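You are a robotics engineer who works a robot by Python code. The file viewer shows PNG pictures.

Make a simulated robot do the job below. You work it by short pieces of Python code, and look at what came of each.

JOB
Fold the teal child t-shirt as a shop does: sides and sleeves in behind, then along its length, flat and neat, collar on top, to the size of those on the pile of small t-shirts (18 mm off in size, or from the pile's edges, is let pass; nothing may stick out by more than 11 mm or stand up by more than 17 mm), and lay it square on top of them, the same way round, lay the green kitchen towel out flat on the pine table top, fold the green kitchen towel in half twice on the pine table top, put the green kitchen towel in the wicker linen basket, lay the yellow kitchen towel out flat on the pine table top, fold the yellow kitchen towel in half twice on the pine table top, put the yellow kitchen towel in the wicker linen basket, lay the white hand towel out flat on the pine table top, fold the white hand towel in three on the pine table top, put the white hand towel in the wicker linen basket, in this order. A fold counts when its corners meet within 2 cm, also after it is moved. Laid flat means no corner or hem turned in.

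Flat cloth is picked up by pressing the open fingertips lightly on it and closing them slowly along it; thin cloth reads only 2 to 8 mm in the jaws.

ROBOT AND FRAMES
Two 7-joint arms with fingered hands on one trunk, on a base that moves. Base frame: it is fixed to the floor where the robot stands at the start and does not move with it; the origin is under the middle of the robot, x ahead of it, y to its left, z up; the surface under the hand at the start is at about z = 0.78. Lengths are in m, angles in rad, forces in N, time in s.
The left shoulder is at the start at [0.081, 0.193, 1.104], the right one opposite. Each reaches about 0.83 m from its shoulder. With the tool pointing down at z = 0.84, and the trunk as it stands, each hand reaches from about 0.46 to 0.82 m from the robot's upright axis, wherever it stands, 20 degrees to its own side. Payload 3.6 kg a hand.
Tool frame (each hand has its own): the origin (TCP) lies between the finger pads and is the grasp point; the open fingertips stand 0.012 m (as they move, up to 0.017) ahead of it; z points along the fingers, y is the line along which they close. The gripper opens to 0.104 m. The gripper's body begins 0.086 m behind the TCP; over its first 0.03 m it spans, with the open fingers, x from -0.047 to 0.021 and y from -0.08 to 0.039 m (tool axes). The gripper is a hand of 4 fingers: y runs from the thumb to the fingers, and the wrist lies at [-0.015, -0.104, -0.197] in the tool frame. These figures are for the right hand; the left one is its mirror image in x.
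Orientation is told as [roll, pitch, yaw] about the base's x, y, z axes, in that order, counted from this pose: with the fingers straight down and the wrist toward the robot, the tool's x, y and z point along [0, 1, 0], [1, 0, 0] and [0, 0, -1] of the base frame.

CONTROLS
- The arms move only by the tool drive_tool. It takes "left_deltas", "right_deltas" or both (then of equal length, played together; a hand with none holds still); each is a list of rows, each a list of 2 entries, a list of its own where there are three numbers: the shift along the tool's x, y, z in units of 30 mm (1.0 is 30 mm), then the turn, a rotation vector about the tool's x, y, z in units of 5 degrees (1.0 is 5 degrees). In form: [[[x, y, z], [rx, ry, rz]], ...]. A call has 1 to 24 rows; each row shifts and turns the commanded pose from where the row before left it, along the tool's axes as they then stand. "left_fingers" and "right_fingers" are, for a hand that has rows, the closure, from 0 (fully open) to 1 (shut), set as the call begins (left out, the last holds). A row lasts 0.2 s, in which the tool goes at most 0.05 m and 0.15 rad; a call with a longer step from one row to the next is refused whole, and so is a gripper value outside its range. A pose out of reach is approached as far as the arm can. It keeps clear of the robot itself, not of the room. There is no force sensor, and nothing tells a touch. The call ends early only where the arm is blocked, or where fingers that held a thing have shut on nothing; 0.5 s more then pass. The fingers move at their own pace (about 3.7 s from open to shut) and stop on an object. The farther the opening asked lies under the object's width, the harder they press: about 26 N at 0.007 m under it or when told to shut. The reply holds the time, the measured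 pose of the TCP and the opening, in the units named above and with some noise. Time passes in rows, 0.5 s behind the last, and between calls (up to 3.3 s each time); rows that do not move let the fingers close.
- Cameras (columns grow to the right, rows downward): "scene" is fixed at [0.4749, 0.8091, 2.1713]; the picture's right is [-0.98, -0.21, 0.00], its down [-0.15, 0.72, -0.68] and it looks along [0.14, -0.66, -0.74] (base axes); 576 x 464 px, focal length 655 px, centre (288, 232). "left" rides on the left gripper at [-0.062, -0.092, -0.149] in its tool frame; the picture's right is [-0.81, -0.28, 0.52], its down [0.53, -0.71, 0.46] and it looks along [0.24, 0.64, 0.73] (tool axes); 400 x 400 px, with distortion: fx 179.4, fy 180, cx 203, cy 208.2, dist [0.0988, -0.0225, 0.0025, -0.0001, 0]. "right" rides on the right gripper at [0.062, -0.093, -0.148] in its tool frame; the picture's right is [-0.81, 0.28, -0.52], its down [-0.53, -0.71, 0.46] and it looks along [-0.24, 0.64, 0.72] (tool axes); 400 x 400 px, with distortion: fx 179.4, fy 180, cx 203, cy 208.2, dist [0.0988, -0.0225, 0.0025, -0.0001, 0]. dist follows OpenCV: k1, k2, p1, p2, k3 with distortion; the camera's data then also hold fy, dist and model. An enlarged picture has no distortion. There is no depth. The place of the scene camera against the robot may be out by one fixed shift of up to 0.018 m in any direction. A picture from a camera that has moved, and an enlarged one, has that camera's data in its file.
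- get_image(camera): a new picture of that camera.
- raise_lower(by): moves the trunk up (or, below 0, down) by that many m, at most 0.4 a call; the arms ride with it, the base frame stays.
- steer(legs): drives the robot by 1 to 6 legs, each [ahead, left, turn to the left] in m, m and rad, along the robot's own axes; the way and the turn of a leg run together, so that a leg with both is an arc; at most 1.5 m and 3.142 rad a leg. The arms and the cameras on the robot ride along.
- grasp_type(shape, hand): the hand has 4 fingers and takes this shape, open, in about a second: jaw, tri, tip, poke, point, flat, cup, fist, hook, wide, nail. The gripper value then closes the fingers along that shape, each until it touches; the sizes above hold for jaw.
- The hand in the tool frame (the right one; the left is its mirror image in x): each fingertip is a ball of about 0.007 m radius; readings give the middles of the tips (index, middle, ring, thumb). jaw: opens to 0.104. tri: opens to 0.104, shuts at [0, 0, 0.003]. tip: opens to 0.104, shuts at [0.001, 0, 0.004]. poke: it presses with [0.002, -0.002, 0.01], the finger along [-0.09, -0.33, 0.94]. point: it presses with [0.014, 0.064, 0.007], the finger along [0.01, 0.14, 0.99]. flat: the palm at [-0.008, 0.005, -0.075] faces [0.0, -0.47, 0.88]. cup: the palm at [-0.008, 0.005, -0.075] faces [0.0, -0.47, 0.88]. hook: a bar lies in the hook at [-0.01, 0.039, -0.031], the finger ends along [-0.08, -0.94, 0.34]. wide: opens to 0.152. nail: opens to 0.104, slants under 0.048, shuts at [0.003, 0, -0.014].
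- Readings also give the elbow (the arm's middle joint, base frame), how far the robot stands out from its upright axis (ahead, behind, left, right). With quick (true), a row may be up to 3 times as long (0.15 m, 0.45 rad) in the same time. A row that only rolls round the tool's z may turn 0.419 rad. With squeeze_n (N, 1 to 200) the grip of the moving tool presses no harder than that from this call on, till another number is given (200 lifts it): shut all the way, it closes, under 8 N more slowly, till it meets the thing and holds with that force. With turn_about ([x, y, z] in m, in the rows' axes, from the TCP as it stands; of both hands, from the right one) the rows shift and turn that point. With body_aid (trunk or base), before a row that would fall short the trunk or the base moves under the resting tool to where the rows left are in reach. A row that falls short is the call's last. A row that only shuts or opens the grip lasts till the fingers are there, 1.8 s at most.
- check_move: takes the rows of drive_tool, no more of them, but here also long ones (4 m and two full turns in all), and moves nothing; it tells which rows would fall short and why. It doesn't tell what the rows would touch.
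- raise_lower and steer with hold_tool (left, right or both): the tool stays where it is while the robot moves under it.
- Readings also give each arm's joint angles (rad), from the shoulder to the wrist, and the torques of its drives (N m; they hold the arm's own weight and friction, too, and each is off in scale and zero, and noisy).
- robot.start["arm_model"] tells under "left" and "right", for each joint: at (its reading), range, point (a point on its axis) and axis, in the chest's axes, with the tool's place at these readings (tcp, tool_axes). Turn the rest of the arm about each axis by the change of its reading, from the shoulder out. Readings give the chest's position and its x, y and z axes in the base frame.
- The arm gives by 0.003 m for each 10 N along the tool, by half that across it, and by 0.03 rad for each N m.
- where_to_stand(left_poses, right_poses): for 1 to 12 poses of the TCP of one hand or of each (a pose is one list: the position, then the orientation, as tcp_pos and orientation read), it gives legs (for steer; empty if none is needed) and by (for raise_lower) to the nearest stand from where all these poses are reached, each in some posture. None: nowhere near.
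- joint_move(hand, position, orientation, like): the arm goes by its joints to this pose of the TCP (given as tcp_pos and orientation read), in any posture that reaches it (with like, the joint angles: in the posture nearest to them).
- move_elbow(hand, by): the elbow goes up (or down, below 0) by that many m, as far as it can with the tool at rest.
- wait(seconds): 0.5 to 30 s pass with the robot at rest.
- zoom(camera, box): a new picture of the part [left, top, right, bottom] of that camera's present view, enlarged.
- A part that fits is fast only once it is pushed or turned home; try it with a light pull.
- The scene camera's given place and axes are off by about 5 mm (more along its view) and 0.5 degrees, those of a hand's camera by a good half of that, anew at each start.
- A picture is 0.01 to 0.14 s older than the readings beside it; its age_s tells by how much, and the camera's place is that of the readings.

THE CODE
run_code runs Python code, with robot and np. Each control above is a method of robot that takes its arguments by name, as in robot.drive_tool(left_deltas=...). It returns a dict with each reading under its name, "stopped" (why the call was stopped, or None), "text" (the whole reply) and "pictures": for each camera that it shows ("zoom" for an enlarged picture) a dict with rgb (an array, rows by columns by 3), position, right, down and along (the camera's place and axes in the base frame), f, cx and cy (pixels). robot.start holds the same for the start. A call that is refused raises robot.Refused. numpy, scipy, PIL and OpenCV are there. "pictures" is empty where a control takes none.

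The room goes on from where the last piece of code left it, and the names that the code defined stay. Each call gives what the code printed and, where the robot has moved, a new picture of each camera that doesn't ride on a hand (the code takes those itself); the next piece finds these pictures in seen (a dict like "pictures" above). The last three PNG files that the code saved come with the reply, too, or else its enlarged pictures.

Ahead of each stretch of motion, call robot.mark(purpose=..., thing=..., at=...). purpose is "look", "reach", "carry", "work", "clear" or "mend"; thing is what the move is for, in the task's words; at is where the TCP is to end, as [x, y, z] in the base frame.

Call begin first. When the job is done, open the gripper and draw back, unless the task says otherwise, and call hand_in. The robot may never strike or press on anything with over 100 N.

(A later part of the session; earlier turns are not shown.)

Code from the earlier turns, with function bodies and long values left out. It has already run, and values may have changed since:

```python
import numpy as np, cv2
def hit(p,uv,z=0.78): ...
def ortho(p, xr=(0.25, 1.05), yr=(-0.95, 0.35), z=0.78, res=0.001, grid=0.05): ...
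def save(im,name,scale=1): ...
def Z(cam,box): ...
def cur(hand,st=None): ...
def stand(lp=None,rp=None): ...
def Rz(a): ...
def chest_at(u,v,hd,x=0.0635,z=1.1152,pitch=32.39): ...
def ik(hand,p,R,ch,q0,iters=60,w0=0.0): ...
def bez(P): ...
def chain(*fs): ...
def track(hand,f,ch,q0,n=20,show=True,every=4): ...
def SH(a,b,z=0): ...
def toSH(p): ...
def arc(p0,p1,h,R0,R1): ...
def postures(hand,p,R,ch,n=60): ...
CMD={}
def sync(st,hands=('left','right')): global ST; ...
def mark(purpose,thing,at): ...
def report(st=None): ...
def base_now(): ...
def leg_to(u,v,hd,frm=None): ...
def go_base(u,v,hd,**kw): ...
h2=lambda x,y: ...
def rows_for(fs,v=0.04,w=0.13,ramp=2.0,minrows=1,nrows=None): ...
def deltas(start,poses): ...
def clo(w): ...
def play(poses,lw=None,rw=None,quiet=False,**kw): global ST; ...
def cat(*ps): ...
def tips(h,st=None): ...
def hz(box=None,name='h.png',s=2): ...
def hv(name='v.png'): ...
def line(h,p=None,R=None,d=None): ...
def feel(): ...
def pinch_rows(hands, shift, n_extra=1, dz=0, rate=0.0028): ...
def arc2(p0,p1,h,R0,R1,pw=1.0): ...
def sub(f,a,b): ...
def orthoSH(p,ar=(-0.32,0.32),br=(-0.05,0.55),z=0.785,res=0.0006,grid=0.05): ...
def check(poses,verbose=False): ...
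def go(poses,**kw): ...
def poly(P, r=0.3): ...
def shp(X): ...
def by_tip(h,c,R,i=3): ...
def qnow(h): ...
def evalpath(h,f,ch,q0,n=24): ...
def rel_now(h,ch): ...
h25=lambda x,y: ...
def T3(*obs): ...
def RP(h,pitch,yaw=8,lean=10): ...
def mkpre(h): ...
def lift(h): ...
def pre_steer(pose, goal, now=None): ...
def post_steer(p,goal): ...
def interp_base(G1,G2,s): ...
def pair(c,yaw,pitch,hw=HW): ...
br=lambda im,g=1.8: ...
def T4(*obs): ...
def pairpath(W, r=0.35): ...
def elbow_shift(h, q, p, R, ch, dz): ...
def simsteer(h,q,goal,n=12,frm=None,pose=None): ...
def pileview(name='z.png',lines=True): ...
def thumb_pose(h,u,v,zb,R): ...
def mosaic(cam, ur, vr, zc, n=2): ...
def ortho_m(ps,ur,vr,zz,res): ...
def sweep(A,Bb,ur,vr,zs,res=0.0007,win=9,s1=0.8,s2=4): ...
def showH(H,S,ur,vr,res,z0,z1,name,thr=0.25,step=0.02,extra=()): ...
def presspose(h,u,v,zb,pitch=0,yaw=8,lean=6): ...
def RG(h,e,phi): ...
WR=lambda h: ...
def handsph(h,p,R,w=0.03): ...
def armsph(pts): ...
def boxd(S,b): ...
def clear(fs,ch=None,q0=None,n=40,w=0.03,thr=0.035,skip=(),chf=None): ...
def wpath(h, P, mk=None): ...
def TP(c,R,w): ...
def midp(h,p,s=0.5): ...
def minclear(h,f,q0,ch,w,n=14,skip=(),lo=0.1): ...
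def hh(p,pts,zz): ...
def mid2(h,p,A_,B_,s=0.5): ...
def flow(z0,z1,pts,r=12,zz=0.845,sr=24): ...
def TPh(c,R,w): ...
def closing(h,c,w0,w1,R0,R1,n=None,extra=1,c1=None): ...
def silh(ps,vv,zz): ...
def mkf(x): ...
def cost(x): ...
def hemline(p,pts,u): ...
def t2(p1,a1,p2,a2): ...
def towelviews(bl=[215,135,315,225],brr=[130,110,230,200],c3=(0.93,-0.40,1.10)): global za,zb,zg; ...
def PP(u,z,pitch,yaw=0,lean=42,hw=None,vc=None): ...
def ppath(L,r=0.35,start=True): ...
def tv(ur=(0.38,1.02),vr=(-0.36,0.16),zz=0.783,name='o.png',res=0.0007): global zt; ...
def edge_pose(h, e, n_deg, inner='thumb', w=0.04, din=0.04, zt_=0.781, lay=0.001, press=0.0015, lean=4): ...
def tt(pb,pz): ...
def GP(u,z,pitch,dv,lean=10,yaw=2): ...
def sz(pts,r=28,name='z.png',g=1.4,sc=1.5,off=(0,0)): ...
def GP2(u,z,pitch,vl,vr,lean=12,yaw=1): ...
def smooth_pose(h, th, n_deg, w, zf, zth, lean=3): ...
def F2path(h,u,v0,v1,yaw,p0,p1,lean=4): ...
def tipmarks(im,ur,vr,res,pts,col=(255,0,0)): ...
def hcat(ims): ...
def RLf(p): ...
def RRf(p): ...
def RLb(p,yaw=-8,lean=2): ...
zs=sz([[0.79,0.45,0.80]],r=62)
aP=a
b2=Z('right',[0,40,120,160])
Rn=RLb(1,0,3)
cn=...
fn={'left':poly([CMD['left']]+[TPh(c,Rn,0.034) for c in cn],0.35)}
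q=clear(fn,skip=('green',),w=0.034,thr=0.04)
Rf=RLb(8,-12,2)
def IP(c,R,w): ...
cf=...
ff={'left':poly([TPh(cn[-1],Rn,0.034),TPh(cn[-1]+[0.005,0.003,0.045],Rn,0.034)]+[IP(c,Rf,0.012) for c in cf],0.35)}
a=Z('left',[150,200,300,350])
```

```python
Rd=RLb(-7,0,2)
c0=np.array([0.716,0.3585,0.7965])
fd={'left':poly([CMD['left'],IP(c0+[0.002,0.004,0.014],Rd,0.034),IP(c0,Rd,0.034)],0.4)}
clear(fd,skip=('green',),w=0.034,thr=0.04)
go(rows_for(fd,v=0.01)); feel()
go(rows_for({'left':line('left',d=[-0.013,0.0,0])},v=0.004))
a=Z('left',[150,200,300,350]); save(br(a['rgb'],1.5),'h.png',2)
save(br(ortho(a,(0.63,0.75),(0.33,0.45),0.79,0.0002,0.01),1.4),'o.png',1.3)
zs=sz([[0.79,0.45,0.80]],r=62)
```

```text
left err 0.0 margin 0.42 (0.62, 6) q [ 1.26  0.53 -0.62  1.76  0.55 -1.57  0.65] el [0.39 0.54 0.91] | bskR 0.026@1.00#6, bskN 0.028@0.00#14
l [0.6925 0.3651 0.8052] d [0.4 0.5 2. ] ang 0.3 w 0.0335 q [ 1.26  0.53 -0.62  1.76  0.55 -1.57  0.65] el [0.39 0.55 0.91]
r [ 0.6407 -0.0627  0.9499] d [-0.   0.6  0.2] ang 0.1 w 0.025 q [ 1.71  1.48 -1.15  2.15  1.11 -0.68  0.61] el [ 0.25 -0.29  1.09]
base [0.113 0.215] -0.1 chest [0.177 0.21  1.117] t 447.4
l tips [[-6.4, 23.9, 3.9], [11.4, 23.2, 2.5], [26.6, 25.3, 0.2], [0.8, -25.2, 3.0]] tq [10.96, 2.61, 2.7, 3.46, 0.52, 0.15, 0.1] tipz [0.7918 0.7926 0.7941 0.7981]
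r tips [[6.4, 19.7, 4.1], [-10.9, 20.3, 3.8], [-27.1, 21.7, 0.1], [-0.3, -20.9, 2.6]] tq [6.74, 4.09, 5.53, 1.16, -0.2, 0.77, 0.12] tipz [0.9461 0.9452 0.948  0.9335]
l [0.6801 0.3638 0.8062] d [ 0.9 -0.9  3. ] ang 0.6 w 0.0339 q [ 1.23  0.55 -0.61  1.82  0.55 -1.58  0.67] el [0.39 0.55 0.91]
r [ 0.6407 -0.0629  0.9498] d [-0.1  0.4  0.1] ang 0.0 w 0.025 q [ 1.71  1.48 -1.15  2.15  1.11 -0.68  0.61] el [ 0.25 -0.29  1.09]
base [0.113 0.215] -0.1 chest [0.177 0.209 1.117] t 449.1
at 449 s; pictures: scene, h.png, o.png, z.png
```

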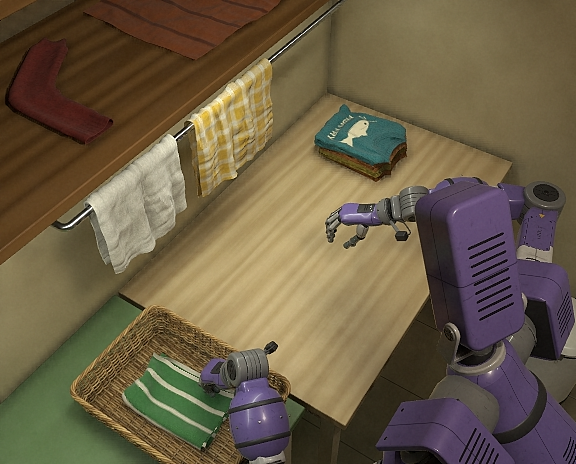

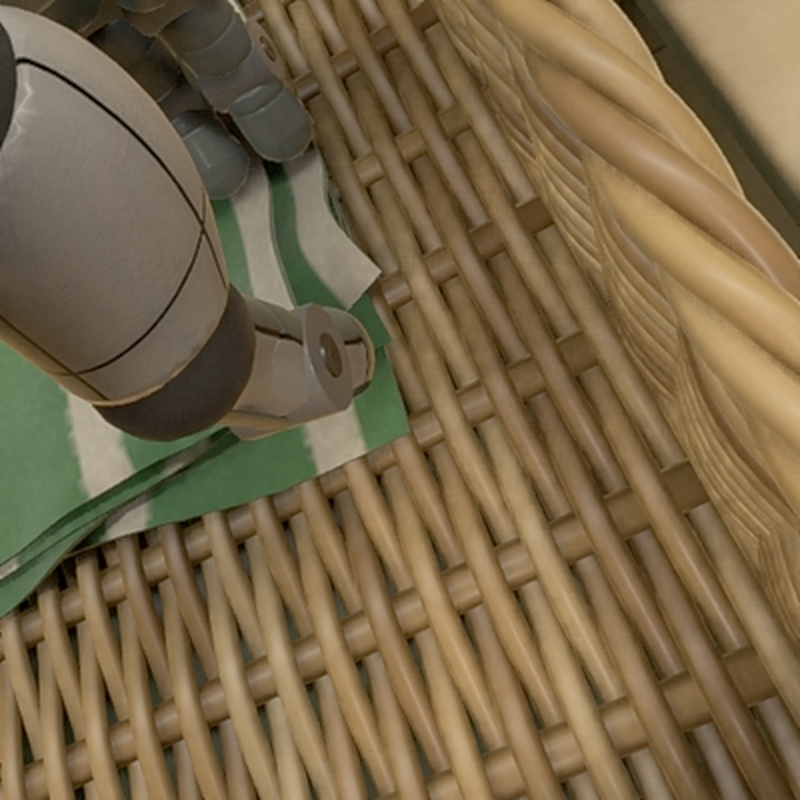

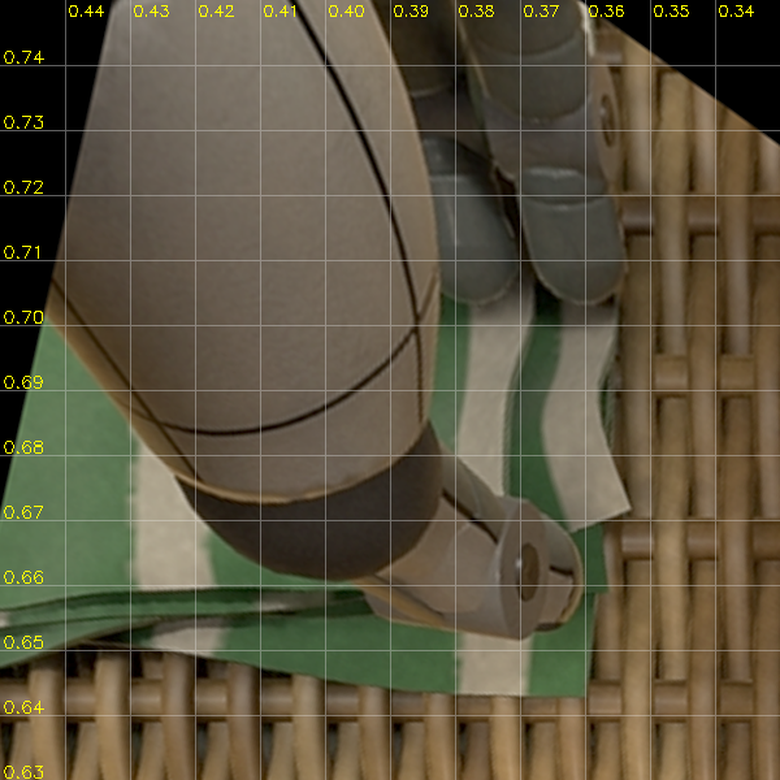

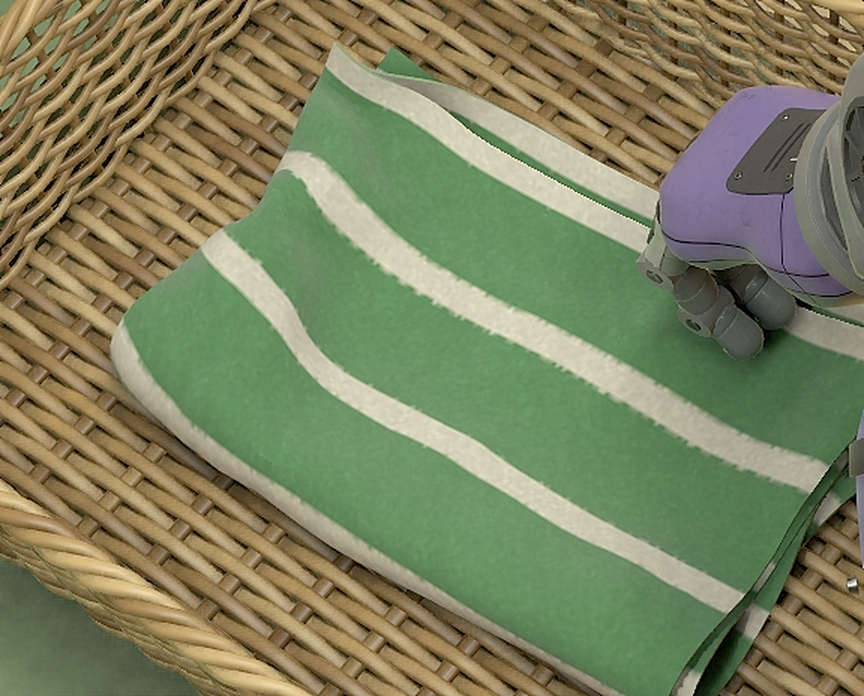

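```python
p,R=CMD['left']
c1=np.array([0.688,0.3605,0.7965])
fd={'left':poly([CMD['left'],(p+[0,0,0.008],R),IP(c1+[0.002,0,0.007],R,0.034),IP(c1,R,0.034)],0.4)}
go(rows_for(fd,v=0.006))
a=Z('left',[150,200,300,350]); save(br(a['rgb'],1.5),'h.png',2)
save(br(ortho(a,(0.62,0.74),(0.33,0.45),0.79,0.0002,0.01),1.4),'o.png',1.3)
```

```text
l [0.6647 0.3663 0.8056] d [ 0.6 -0.4  2.4] ang 0.4 w 0.0339 q [ 1.2   0.59 -0.61  1.89  0.56 -1.6   0.71] el [0.38 0.56 0.9 ]
r [ 0.6407 -0.0629  0.95  ] d [-0.1  0.4  0.3] ang 0.0 w 0.025 q [ 1.71  1.48 -1.15  2.15  1.11 -0.68  0.61] el [ 0.25 -0.29  1.09]
base [0.113 0.215] -0.1 chest [0.177 0.209 1.117] t 450.7
at 451 s; pictures: scene, h.png, o.png
```

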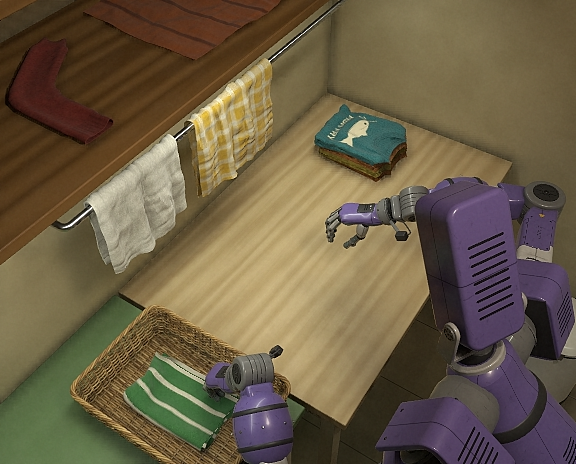

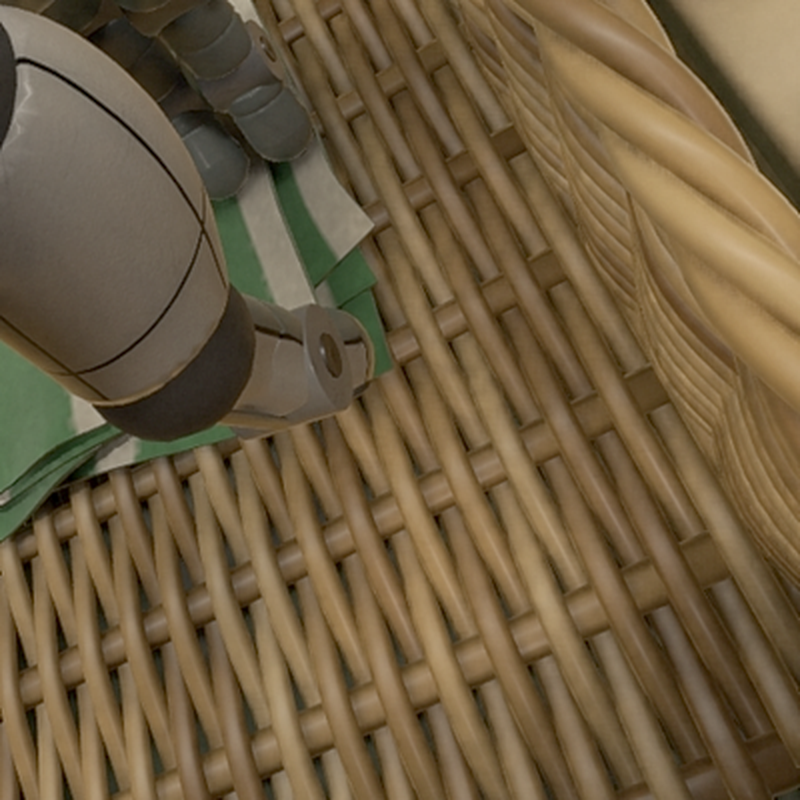

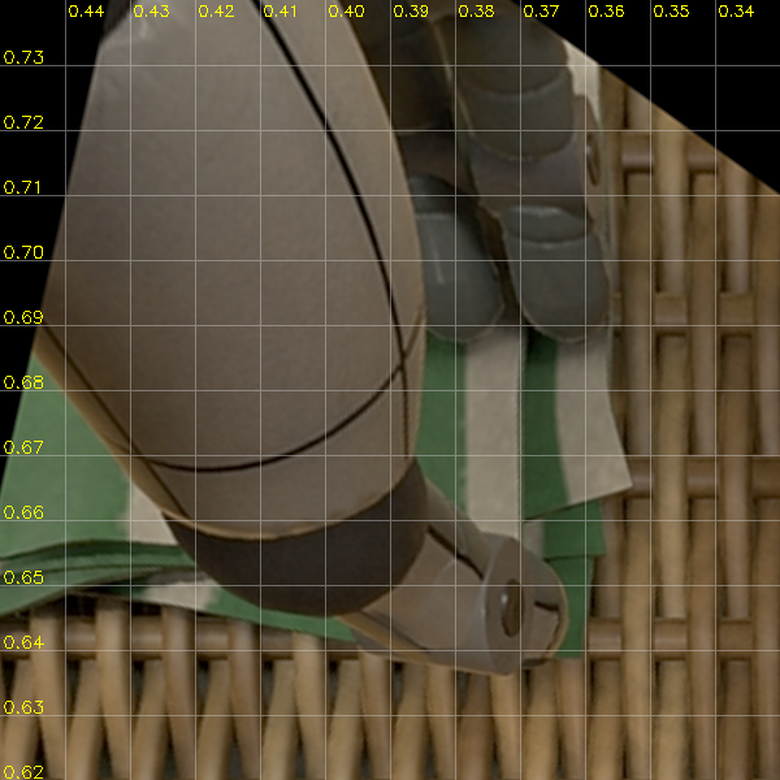

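```python
mark('mend','green kitchen towel',[0.68,0.48,0.81])
go(rows_for({'left':line('left',d=[0.028,0.002,0])},v=0.008),quiet=True)
p,R=CMD['left']; Re_=RLb(14,0,3)
fd={'left':poly([CMD['left'],(p+[0,0.005,0.04],R),TPh(np.array([0.650,0.47,0.845]),Re_,0.034),TPh(np.array([0.642,0.482,0.812]),Re_,0.034)],0.4)}
clear(fd,skip=('green',),w=0.034,thr=0.04)
go(rows_for(fd,v=0.022))
a=Z('left',[160,190,340,370]); save(br(a['rgb'],1.5),'h.png',2)
zs=sz([[0.79,0.43,0.80]],r=62)
```

```text
left err 0.0 margin 0.39 (0.25, 6) q [ 0.8   0.92 -0.31  2.06  0.53 -1.08  0.66] el [0.27 0.64 0.92] | bskR 0.030@0.00#6, bskN 0.019@1.00#9
l [0.6645 0.482  0.8202] d [-0.9 -0.1 -0.7] ang 0.2 w 0.0328 q [ 0.8   0.93 -0.31  2.06  0.53 -1.08  0.67] el [0.27 0.65 0.92]
r [ 0.6408 -0.0628  0.9498] d [0.1 0.5 0.1] ang 0.0 w 0.025 q [ 1.71  1.48 -1.15  2.15  1.11 -0.68  0.61] el [ 0.25 -0.29  1.09]
base [0.113 0.215] -0.1 chest [0.177 0.209 1.117] t 454.6
at 455 s; pictures: scene, h.png, z.png
```

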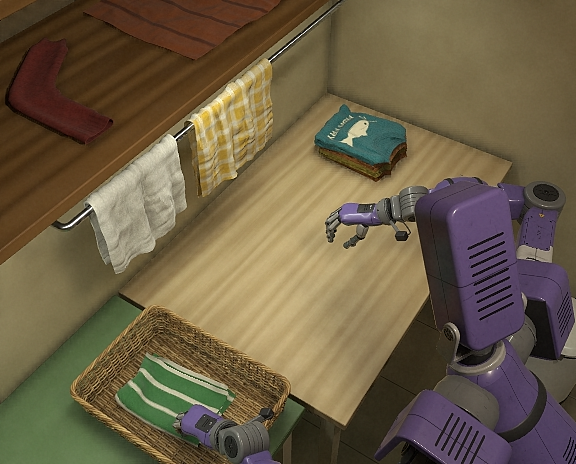

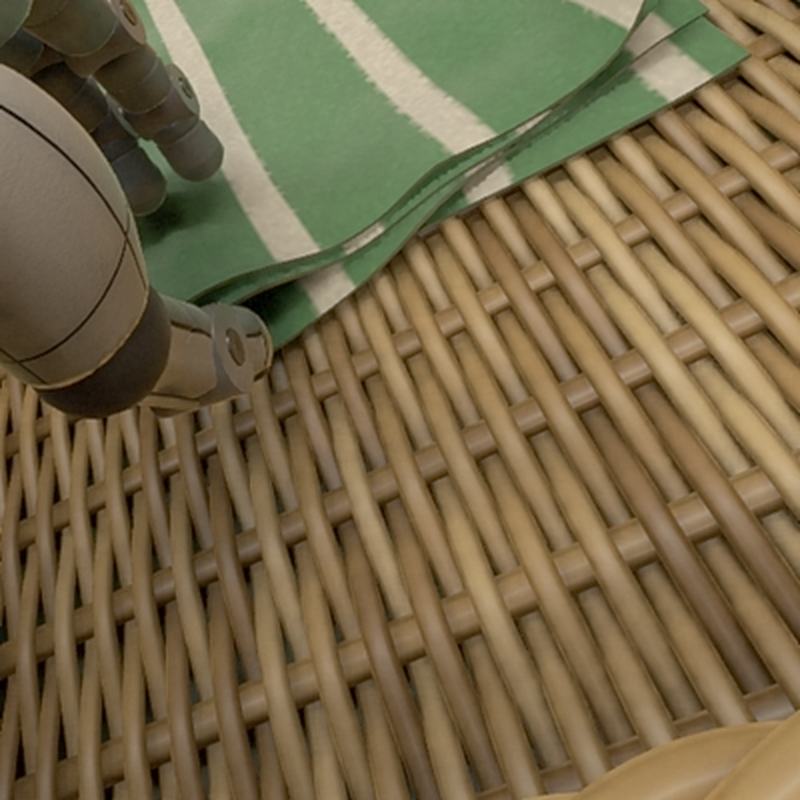

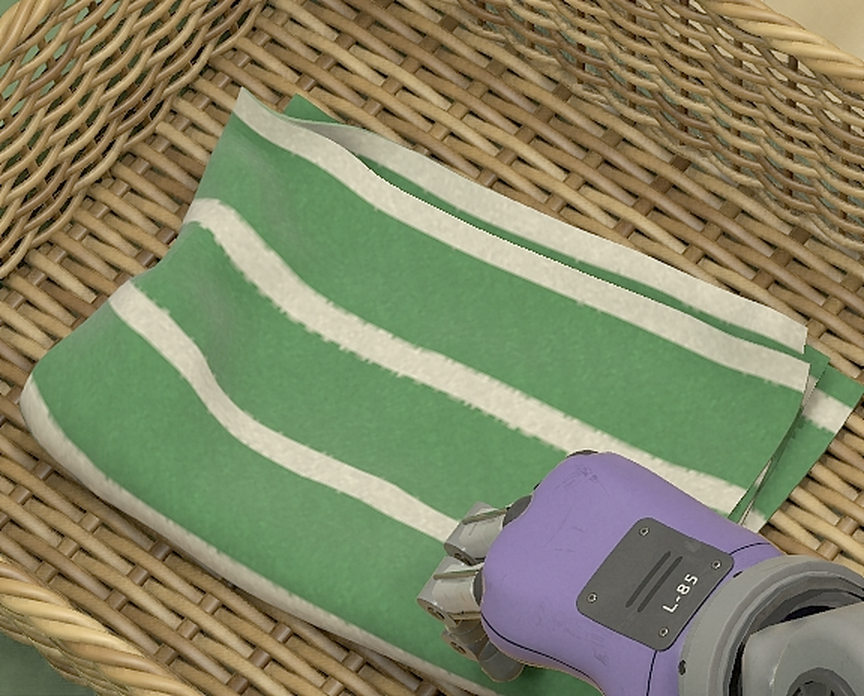

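```python
for nm,px in [('second hem',(280,346)),('second hem stripe',(335,303)),('inner hem',(245,299)),('inner hem2',(295,281)),('top hem',(245,277)),('top stripe',(300,256)),('top 6th',(480,143))]:
    print(nm,[hit(a,np.array([px])/2,zz).round(3)[0].tolist() for zz in (0.79,0.80,0.81)])
print('top 6th stripe',T4((a,(480/2,143/2)),(zs[0],(738/1.5,500/1.5))))
print('bottom',T4((a,(748/2,57/2)),(zs[0],(864/1.5,385/1.5))),'second',T4((a,(708/2,10/2)),(zs[0],(829/1.5,360/1.5))))
print(hit(zs[0],np.array([[806,327],[808,365]])/1.5,0.795).round(4))
for nm,px in [('inner lip apex',(185,570)),('inner lip top',(215,555)),('lower lip',(215,622)),('apex',(152,612))]:
    print(nm,[hit(aP,np.array([px])/2,zz).round(3)[0].tolist() for zz in (0.79,0.80,0.81)])
```

```text
second hem [[0.654, 0.479, 0.79], [0.646, 0.476, 0.8], [0.639, 0.473, 0.81]]
second hem stripe [[0.658, 0.463, 0.79], [0.65, 0.461, 0.8], [0.642, 0.459, 0.81]]
inner hem [[0.671, 0.485, 0.79], [0.663, 0.481, 0.8], [0.654, 0.477, 0.81]]
inner hem2 [[0.669, 0.471, 0.79], [0.66, 0.468, 0.8], [0.652, 0.465, 0.81]]
top hem [[0.678, 0.483, 0.79], [0.669, 0.48, 0.8], [0.66, 0.476, 0.81]]
top stripe [[0.675, 0.468, 0.79], [0.666, 0.465, 0.8], [0.657, 0.462, 0.81]]
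top 6th [[0.679, 0.416, 0.79], [0.67, 0.417, 0.8], [0.661, 0.417, 0.81]]
top 6th stripe (array([0.675 , 0.4162, 0.795 ]), [[0.2, -0.4], [-0.0, 0.4]])
bottom (array([0.669 , 0.3568, 0.7849]), [[1.9, -1.5], [-1.1, 1.7]]) second (array([0.6829, 0.3565, 0.7889]), [[0.4, -0.3], [-0.2, 0.3]])
[[0.6944 0.3531 0.795 ]
 [0.6853 0.3641 0.795 ]]
inner lip apex [[0.673, 0.496, 0.79], [0.665, 0.49, 0.8], [0.657, 0.483, 0.81]]
inner lip top [[0.673, 0.484, 0.79], [0.665, 0.478, 0.8], [0.657, 0.472, 0.81]]
lower lip [[0.65, 0.485, 0.79], [0.644, 0.479, 0.8], [0.637, 0.473, 0.81]]
apex [[0.663, 0.51, 0.79], [0.656, 0.502, 0.8], [0.649, 0.495, 0.81]]
at 455 s; pictures: none, as the robot has not moved
```

```python
Re_=RLb(19,0,6)
cs=[np.array([0.644,0.488,0.7995]),np.array([0.676,0.488,0.7985])]
fd={'left':poly([CMD['left']]+[TPh(c,Re_,0.045) for c in cs],0.3)}
clear(fd,skip=('green',),w=0.045,thr=0.04)
cs2=[np.array([0.688,0.445,0.801]),np.array([0.700,0.388,0.7995])]
clear({'left':poly([TPh(c,Re_,0.045) for c in [cs[-1]]+cs2],0.3)},skip=('green',),w=0.045,thr=0.04)
```

```text
left err 0.0 margin 0.45 (0.0, 4) q [ 0.83  0.88 -0.32  1.91  0.53 -0.89  0.61] el [0.28 0.64 0.91] | bskN 0.013@0.60#11
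left err 0.0 margin 0.6 (0.35, 4) q [ 0.99  0.61 -0.48  1.89  0.28 -1.08  0.67] el [0.33 0.57 0.88] | bskR 0.020@1.00#12, bskN 0.013@0.00#12
at 455 s; pictures: none, as the robot has not moved
```

```python
go(rows_for(fd,v=0.01),lw=0.045)
a=Z('left',[160,190,340,370]); save(br(a['rgb'],1.5),'h.png',2)
zs=sz([[0.69,0.45,0.80]],r=40)
```

```text
l [0.7026 0.4879 0.8105] d [-1.1 -0.4 -0.7] ang 0.2 w 0.0429 q [ 0.83  0.87 -0.32  1.91  0.53 -0.89  0.6 ] el [0.28 0.64 0.91]
r [ 0.6408 -0.0627  0.9498] d [0.1 0.6 0.1] ang 0.1 w 0.025 q [ 1.71  1.48 -1.15  2.15  1.11 -0.68  0.61] el [ 0.25 -0.29  1.09]
base [0.113 0.215] -0.1 chest [0.177 0.209 1.117] t 456.3
at 456 s; pictures: scene, h.png, z.png
```

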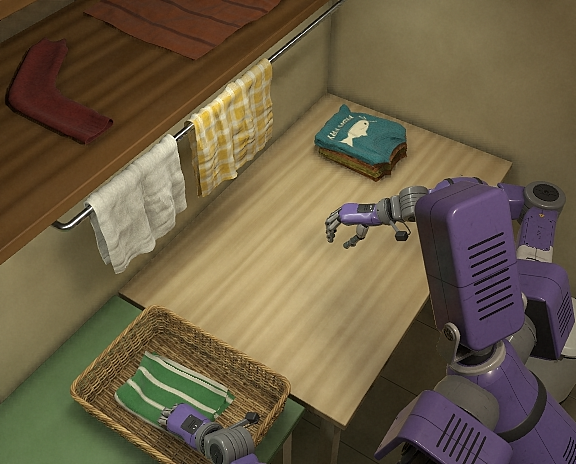

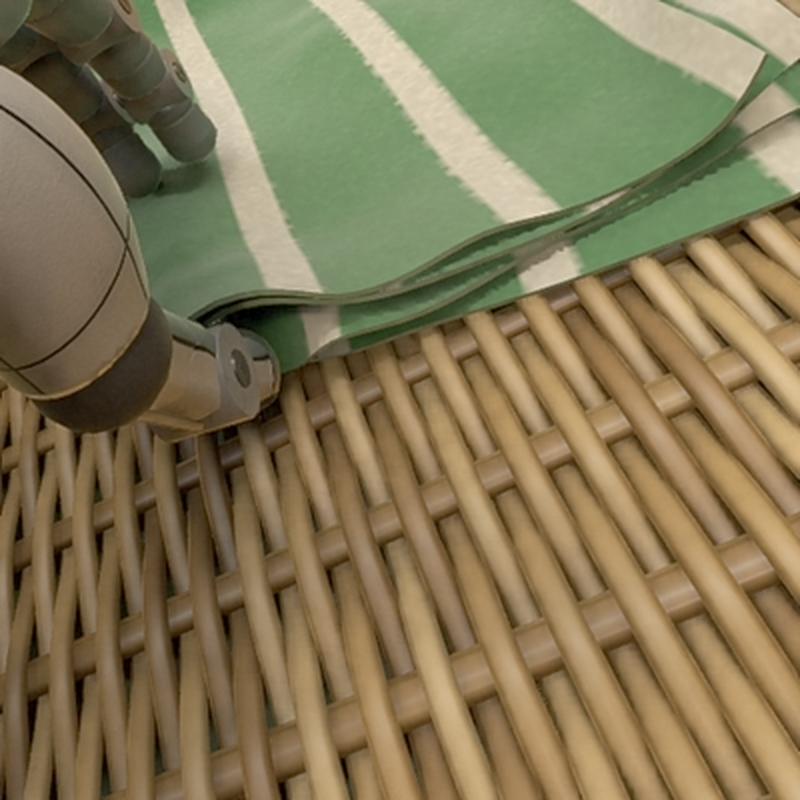

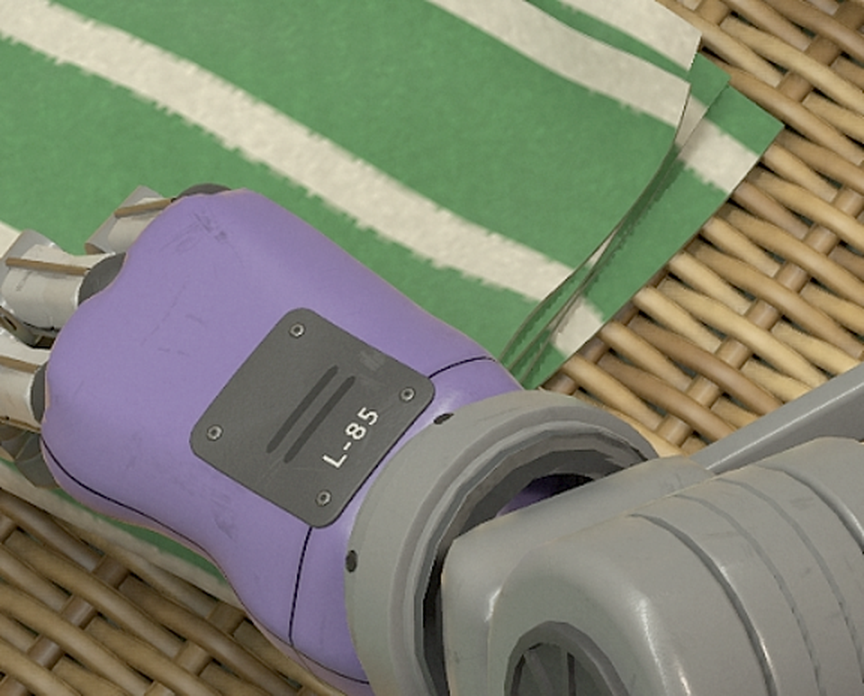

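```python
a2=Z('left',[190,235,260,305]); save(br(a2['rgb'],1.7),'h.png',2)
a=Z('left',[190,150,400,360])
save(hcat([br(ortho(a,(0.64,0.76),(0.33,0.52),zz,0.0003,0.01),1.4) for zz in (0.79,0.805)]),'o.png',1.3)
zs=sz([[0.79,0.43,0.80]],r=62)
```

```text
at 456 s; pictures: h.png, o.png, z.png
```

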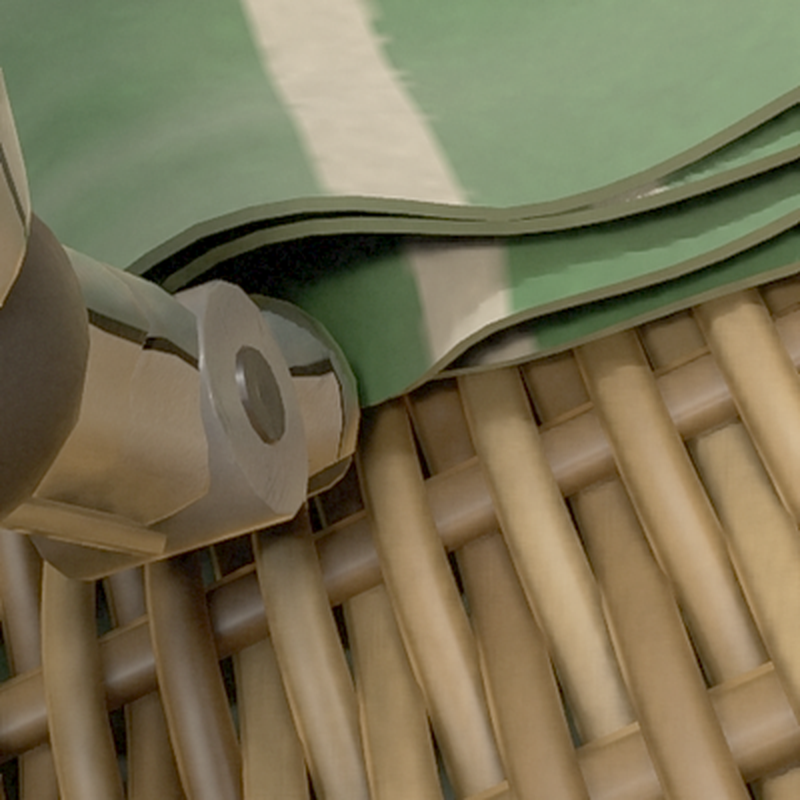

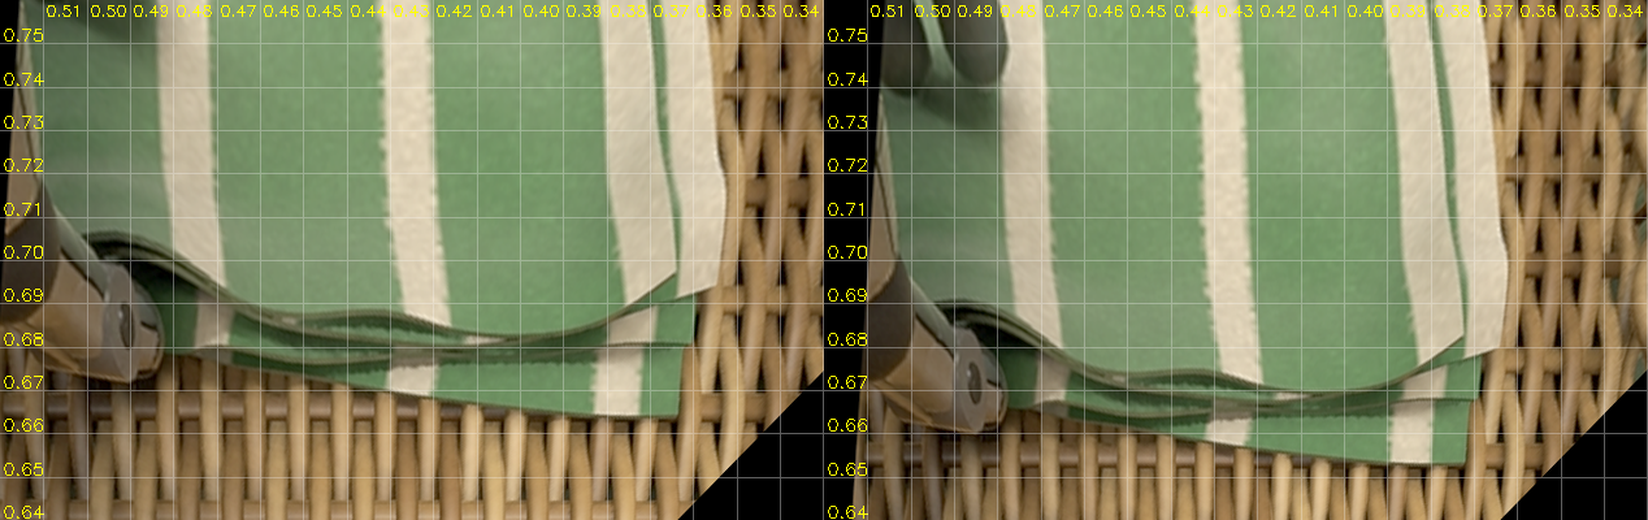

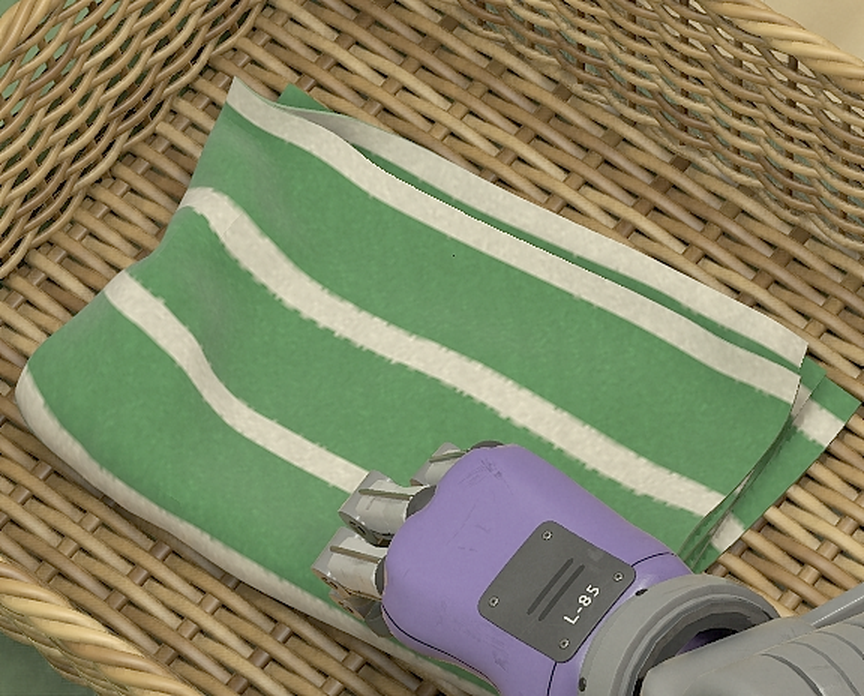

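```python
p,R=CMD['left']; Rk=RLb(2,0,4)
ck=np.array([0.682,0.368,0.812])
fd={'left':poly([CMD['left'],(p+[-0.014,-0.002,0.004],R),(p+[-0.012,-0.03,0.04],RLb(12,0,6)),TPh(ck+[0,0.005,0.022],Rk,0.03),TPh(ck,Rk,0.03)],0.4)}
clear(fd,skip=('green',),w=0.03,thr=0.04)
go(rows_for(fd,v=0.02),lw=0.03)
aQ=a; a=Z('left',[170,200,290,320]); save(br(a['rgb'],1.5),'h.png',2)
save(br(ortho(a,(0.64,0.76),(0.33,0.45),0.79,0.0002,0.01),1.4),'o.png',1.3); print(tips('left').round(4))
save(br(aQ['rgb'],1.5),'q.png',2)
```

```text
left err 0.0 margin 0.52 (0.45, 4) q [ 1.21  0.58 -0.6   1.84  0.49 -1.43  0.69] el [0.38 0.56 0.91] | bskR 0.034@1.00#9, bskN 0.013@0.00#12
l [0.7039 0.3676 0.8153] d [-0.8 -0.6 -0.5] ang 0.3 w 0.0293 q [ 1.2   0.58 -0.59  1.84  0.49 -1.43  0.68] el [0.38 0.56 0.9 ]
r [ 0.6409 -0.0628  0.9497] d [0.2 0.5 0. ] ang 0.1 w 0.025 q [ 1.71  1.48 -1.15  2.15  1.11 -0.68  0.61] el [ 0.25 -0.29  1.09]
base [0.113 0.215] -0.1 chest [0.177 0.209 1.117] t 458.8
[[0.7262 0.3625 0.8128]
 [0.7259 0.3784 0.8113]
 [0.7275 0.3945 0.8143]
 [0.6809 0.3671 0.8113]]
at 459 s; pictures: scene, h.png, o.png, q.png
```

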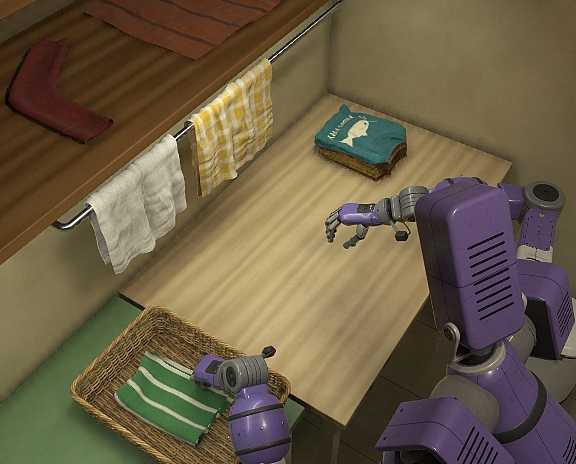

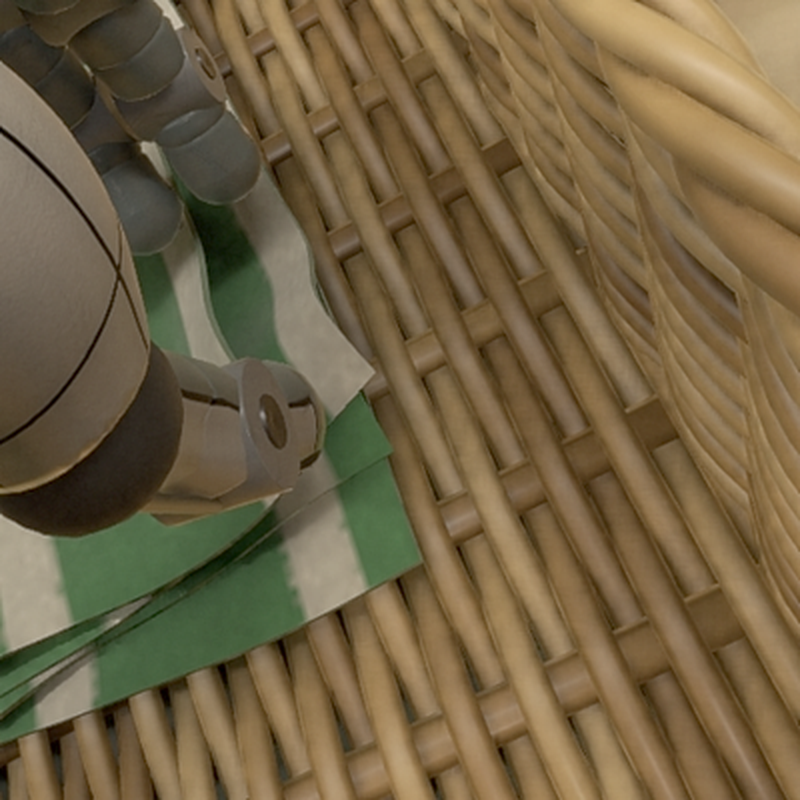

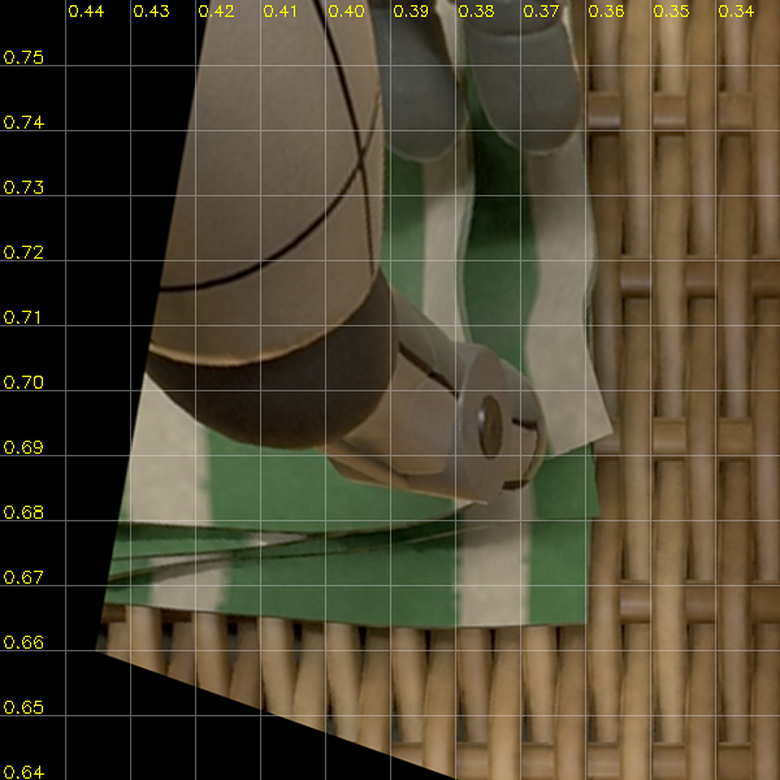

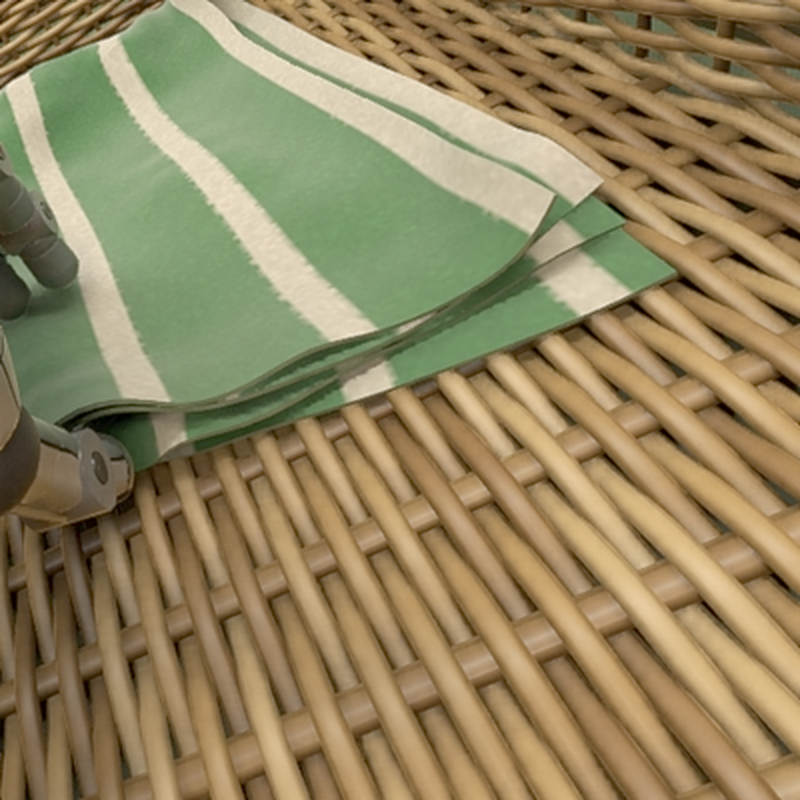

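```python
for nm,pa,pq in [('inner',(375,372),(603,183)),('second',(391,455),(625,222)),('bottom',(423,562),(678,275)),('inner stripe hem',(327,425),(575,205)),('second stripe hem',(334,487),(583,240)),('wave',(312,300),(562,146))]:
    print(nm,t2(a,pa,aQ,pq))
```

```text
inner (array([0.6934, 0.3558, 0.7905]), [[-0.0, -0.0], [0.0, 0.0]])
second (array([0.682 , 0.3593, 0.7878]), [[-1.9, -1.6], [1.8, 0.9]])
bottom (array([0.6664, 0.3613, 0.7852]), [[-1.7, -1.6], [1.8, 0.9]])
inner stripe hem (array([0.6882, 0.3655, 0.7934]), [[-0.9, -0.7], [0.8, 0.4]])
second stripe hem (array([0.6809, 0.3692, 0.7897]), [[-2.2, -1.9], [2.1, 1.1]])
wave (array([0.7036, 0.3582, 0.7988]), [[3.9, 3.1], [-3.3, -1.8]])
at 459 s; pictures: none, as the robot has not moved
```

```python
Rk=RLb(3,0,1)
pk=TPh(np.array([0.6825,0.3675,0.7975]),Rk,0.03)
go(rows_for({'left':line('left',*pk)},v=0.008)); print(tips('left').round(4))
go(pinch_rows(['left'],{'left':0.009},n_extra=0),lw=0.013)
print(tips('left').round(4))
a=Z('left',[180,205,270,295]); save(br(a['rgb'],1.6),'h.png',2)
```

```text
l [0.7041 0.3677 0.8037] d [-1.   0.1  2. ] ang 0.3 w 0.0296 q [ 1.18  0.57 -0.62  1.84  0.42 -1.42  0.69] el [0.37 0.55 0.9 ]
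r [ 0.6404 -0.0629  0.95  ] d [-0.3  0.4  0.3] ang 0.0 w 0.025 q [ 1.71  1.48 -1.15  2.15  1.11 -0.68  0.61] el [ 0.25 -0.29  1.09]
base [0.113 0.215] -0.1 chest [0.177 0.209 1.117] t 459.8
[[0.7264 0.3629 0.8014]
 [0.7261 0.3788 0.8006]
 [0.7274 0.3948 0.8044]
 [0.6812 0.3672 0.7993]]
l [0.7137 0.3674 0.8027] d [-0.4 -0.2  1. ] ang 0.3 w 0.0129 q [ 1.2   0.55 -0.63  1.8   0.42 -1.41  0.68] el [0.38 0.55 0.9 ]
r [ 0.6408 -0.0628  0.9497] d [0.1 0.5 0. ] ang 0.0 w 0.025 q [ 1.71  1.48 -1.15  2.15  1.11 -0.68  0.61] el [ 0.25 -0.29  1.09]
base [0.113 0.215] -0.2 chest [0.177 0.209 1.117] t 461.1
[[0.7202 0.3613 0.801 ]
 [0.7226 0.3778 0.801 ]
 [0.7212 0.3962 0.8021]
 [0.7062 0.3659 0.8021]]
at 461 s; pictures: scene, h.png
```

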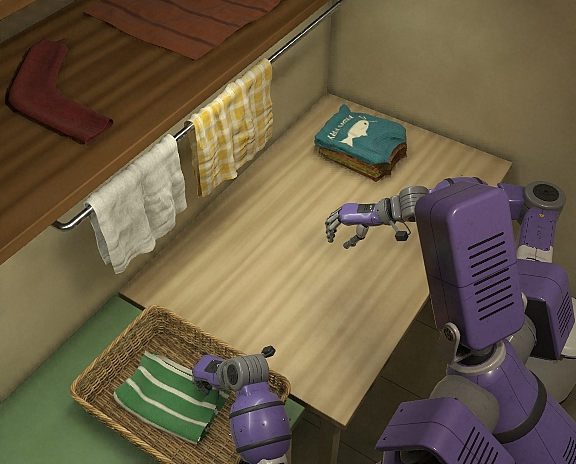

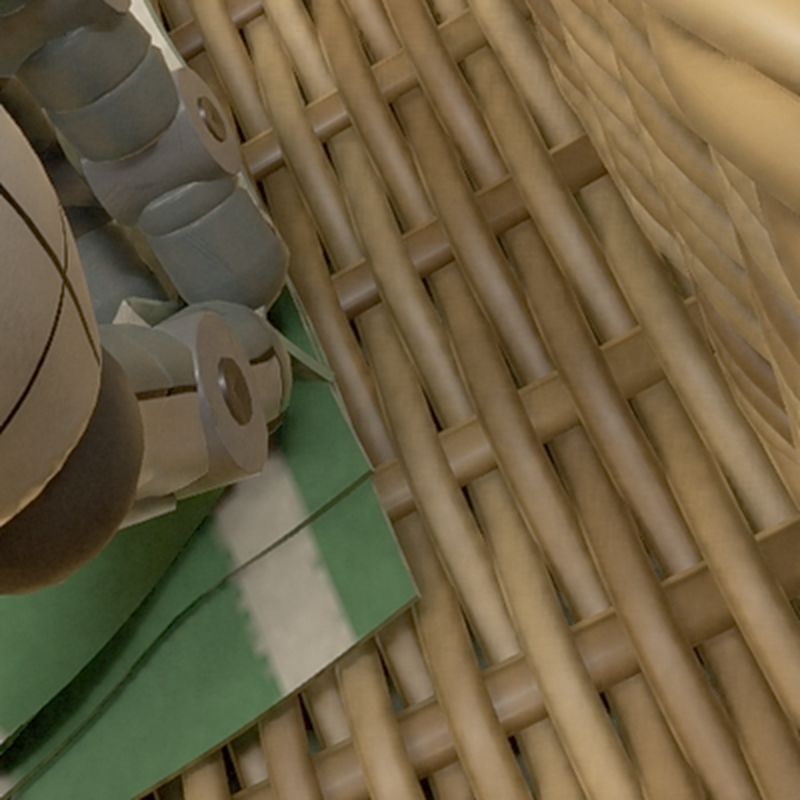

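```python
print(hit(a,np.array([[371,474],[417,595]])/2,0.787).round(4))
p,R=CMD['left']
go({'left':[(p+[0,0,0.0005*min(i+1,2)],R) for i in range(4)]},lw=0.0,quiet=True); feel()
p,R=CMD['left']
go(rows_for({'left':bez([CMD['left'],(p+[0,0,0.008],R),(p+[-0.013,0.002,0.006],R)])},v=0.006))
a=Z('left',[180,205,270,295]); save(br(a['rgb'],1.6),'h.png',2)
zs=sz([[0.79,0.43,0.80]],r=62)
```

```text
[[0.6973 0.3589 0.787 ]
 [0.6825 0.3587 0.787 ]]
l tips [[-5.5, 4.7, 3.5], [9.7, 5.0, 4.0], [28.6, -0.2, 0.1], [-1.0, -4.6, 1.1]] tq [11.67, 3.43, 3.08, 3.36, 0.28, 0.0, 0.05] tipz [0.7945 0.7937 0.7968 0.7963]
r tips [[6.4, 19.7, 4.1], [-10.9, 20.3, 3.8], [-27.1, 21.7, 0.1], [-0.3, -20.9, 2.6]] tq [6.82, 3.96, 5.5, 1.22, -0.22, 0.77, 0.11] tipz [0.9461 0.9452 0.948  0.9335]
l [0.7004 0.37   0.808 ] d [-0.7  0.5 -0.7] ang 0.3 w 0.0 q [ 1.18  0.58 -0.61  1.86  0.43 -1.44  0.69] el [0.37 0.56 0.9 ]
r [ 0.6408 -0.0627  0.9498] d [0.1 0.6 0.1] ang 0.0 w 0.025 q [ 1.71  1.48 -1.15  2.15  1.11 -0.68  0.61] el [ 0.25 -0.29  1.09]
base [0.113 0.215] -0.1 chest [0.177 0.209 1.117] t 464.1
at 464 s; pictures: scene, h.png, z.png
```

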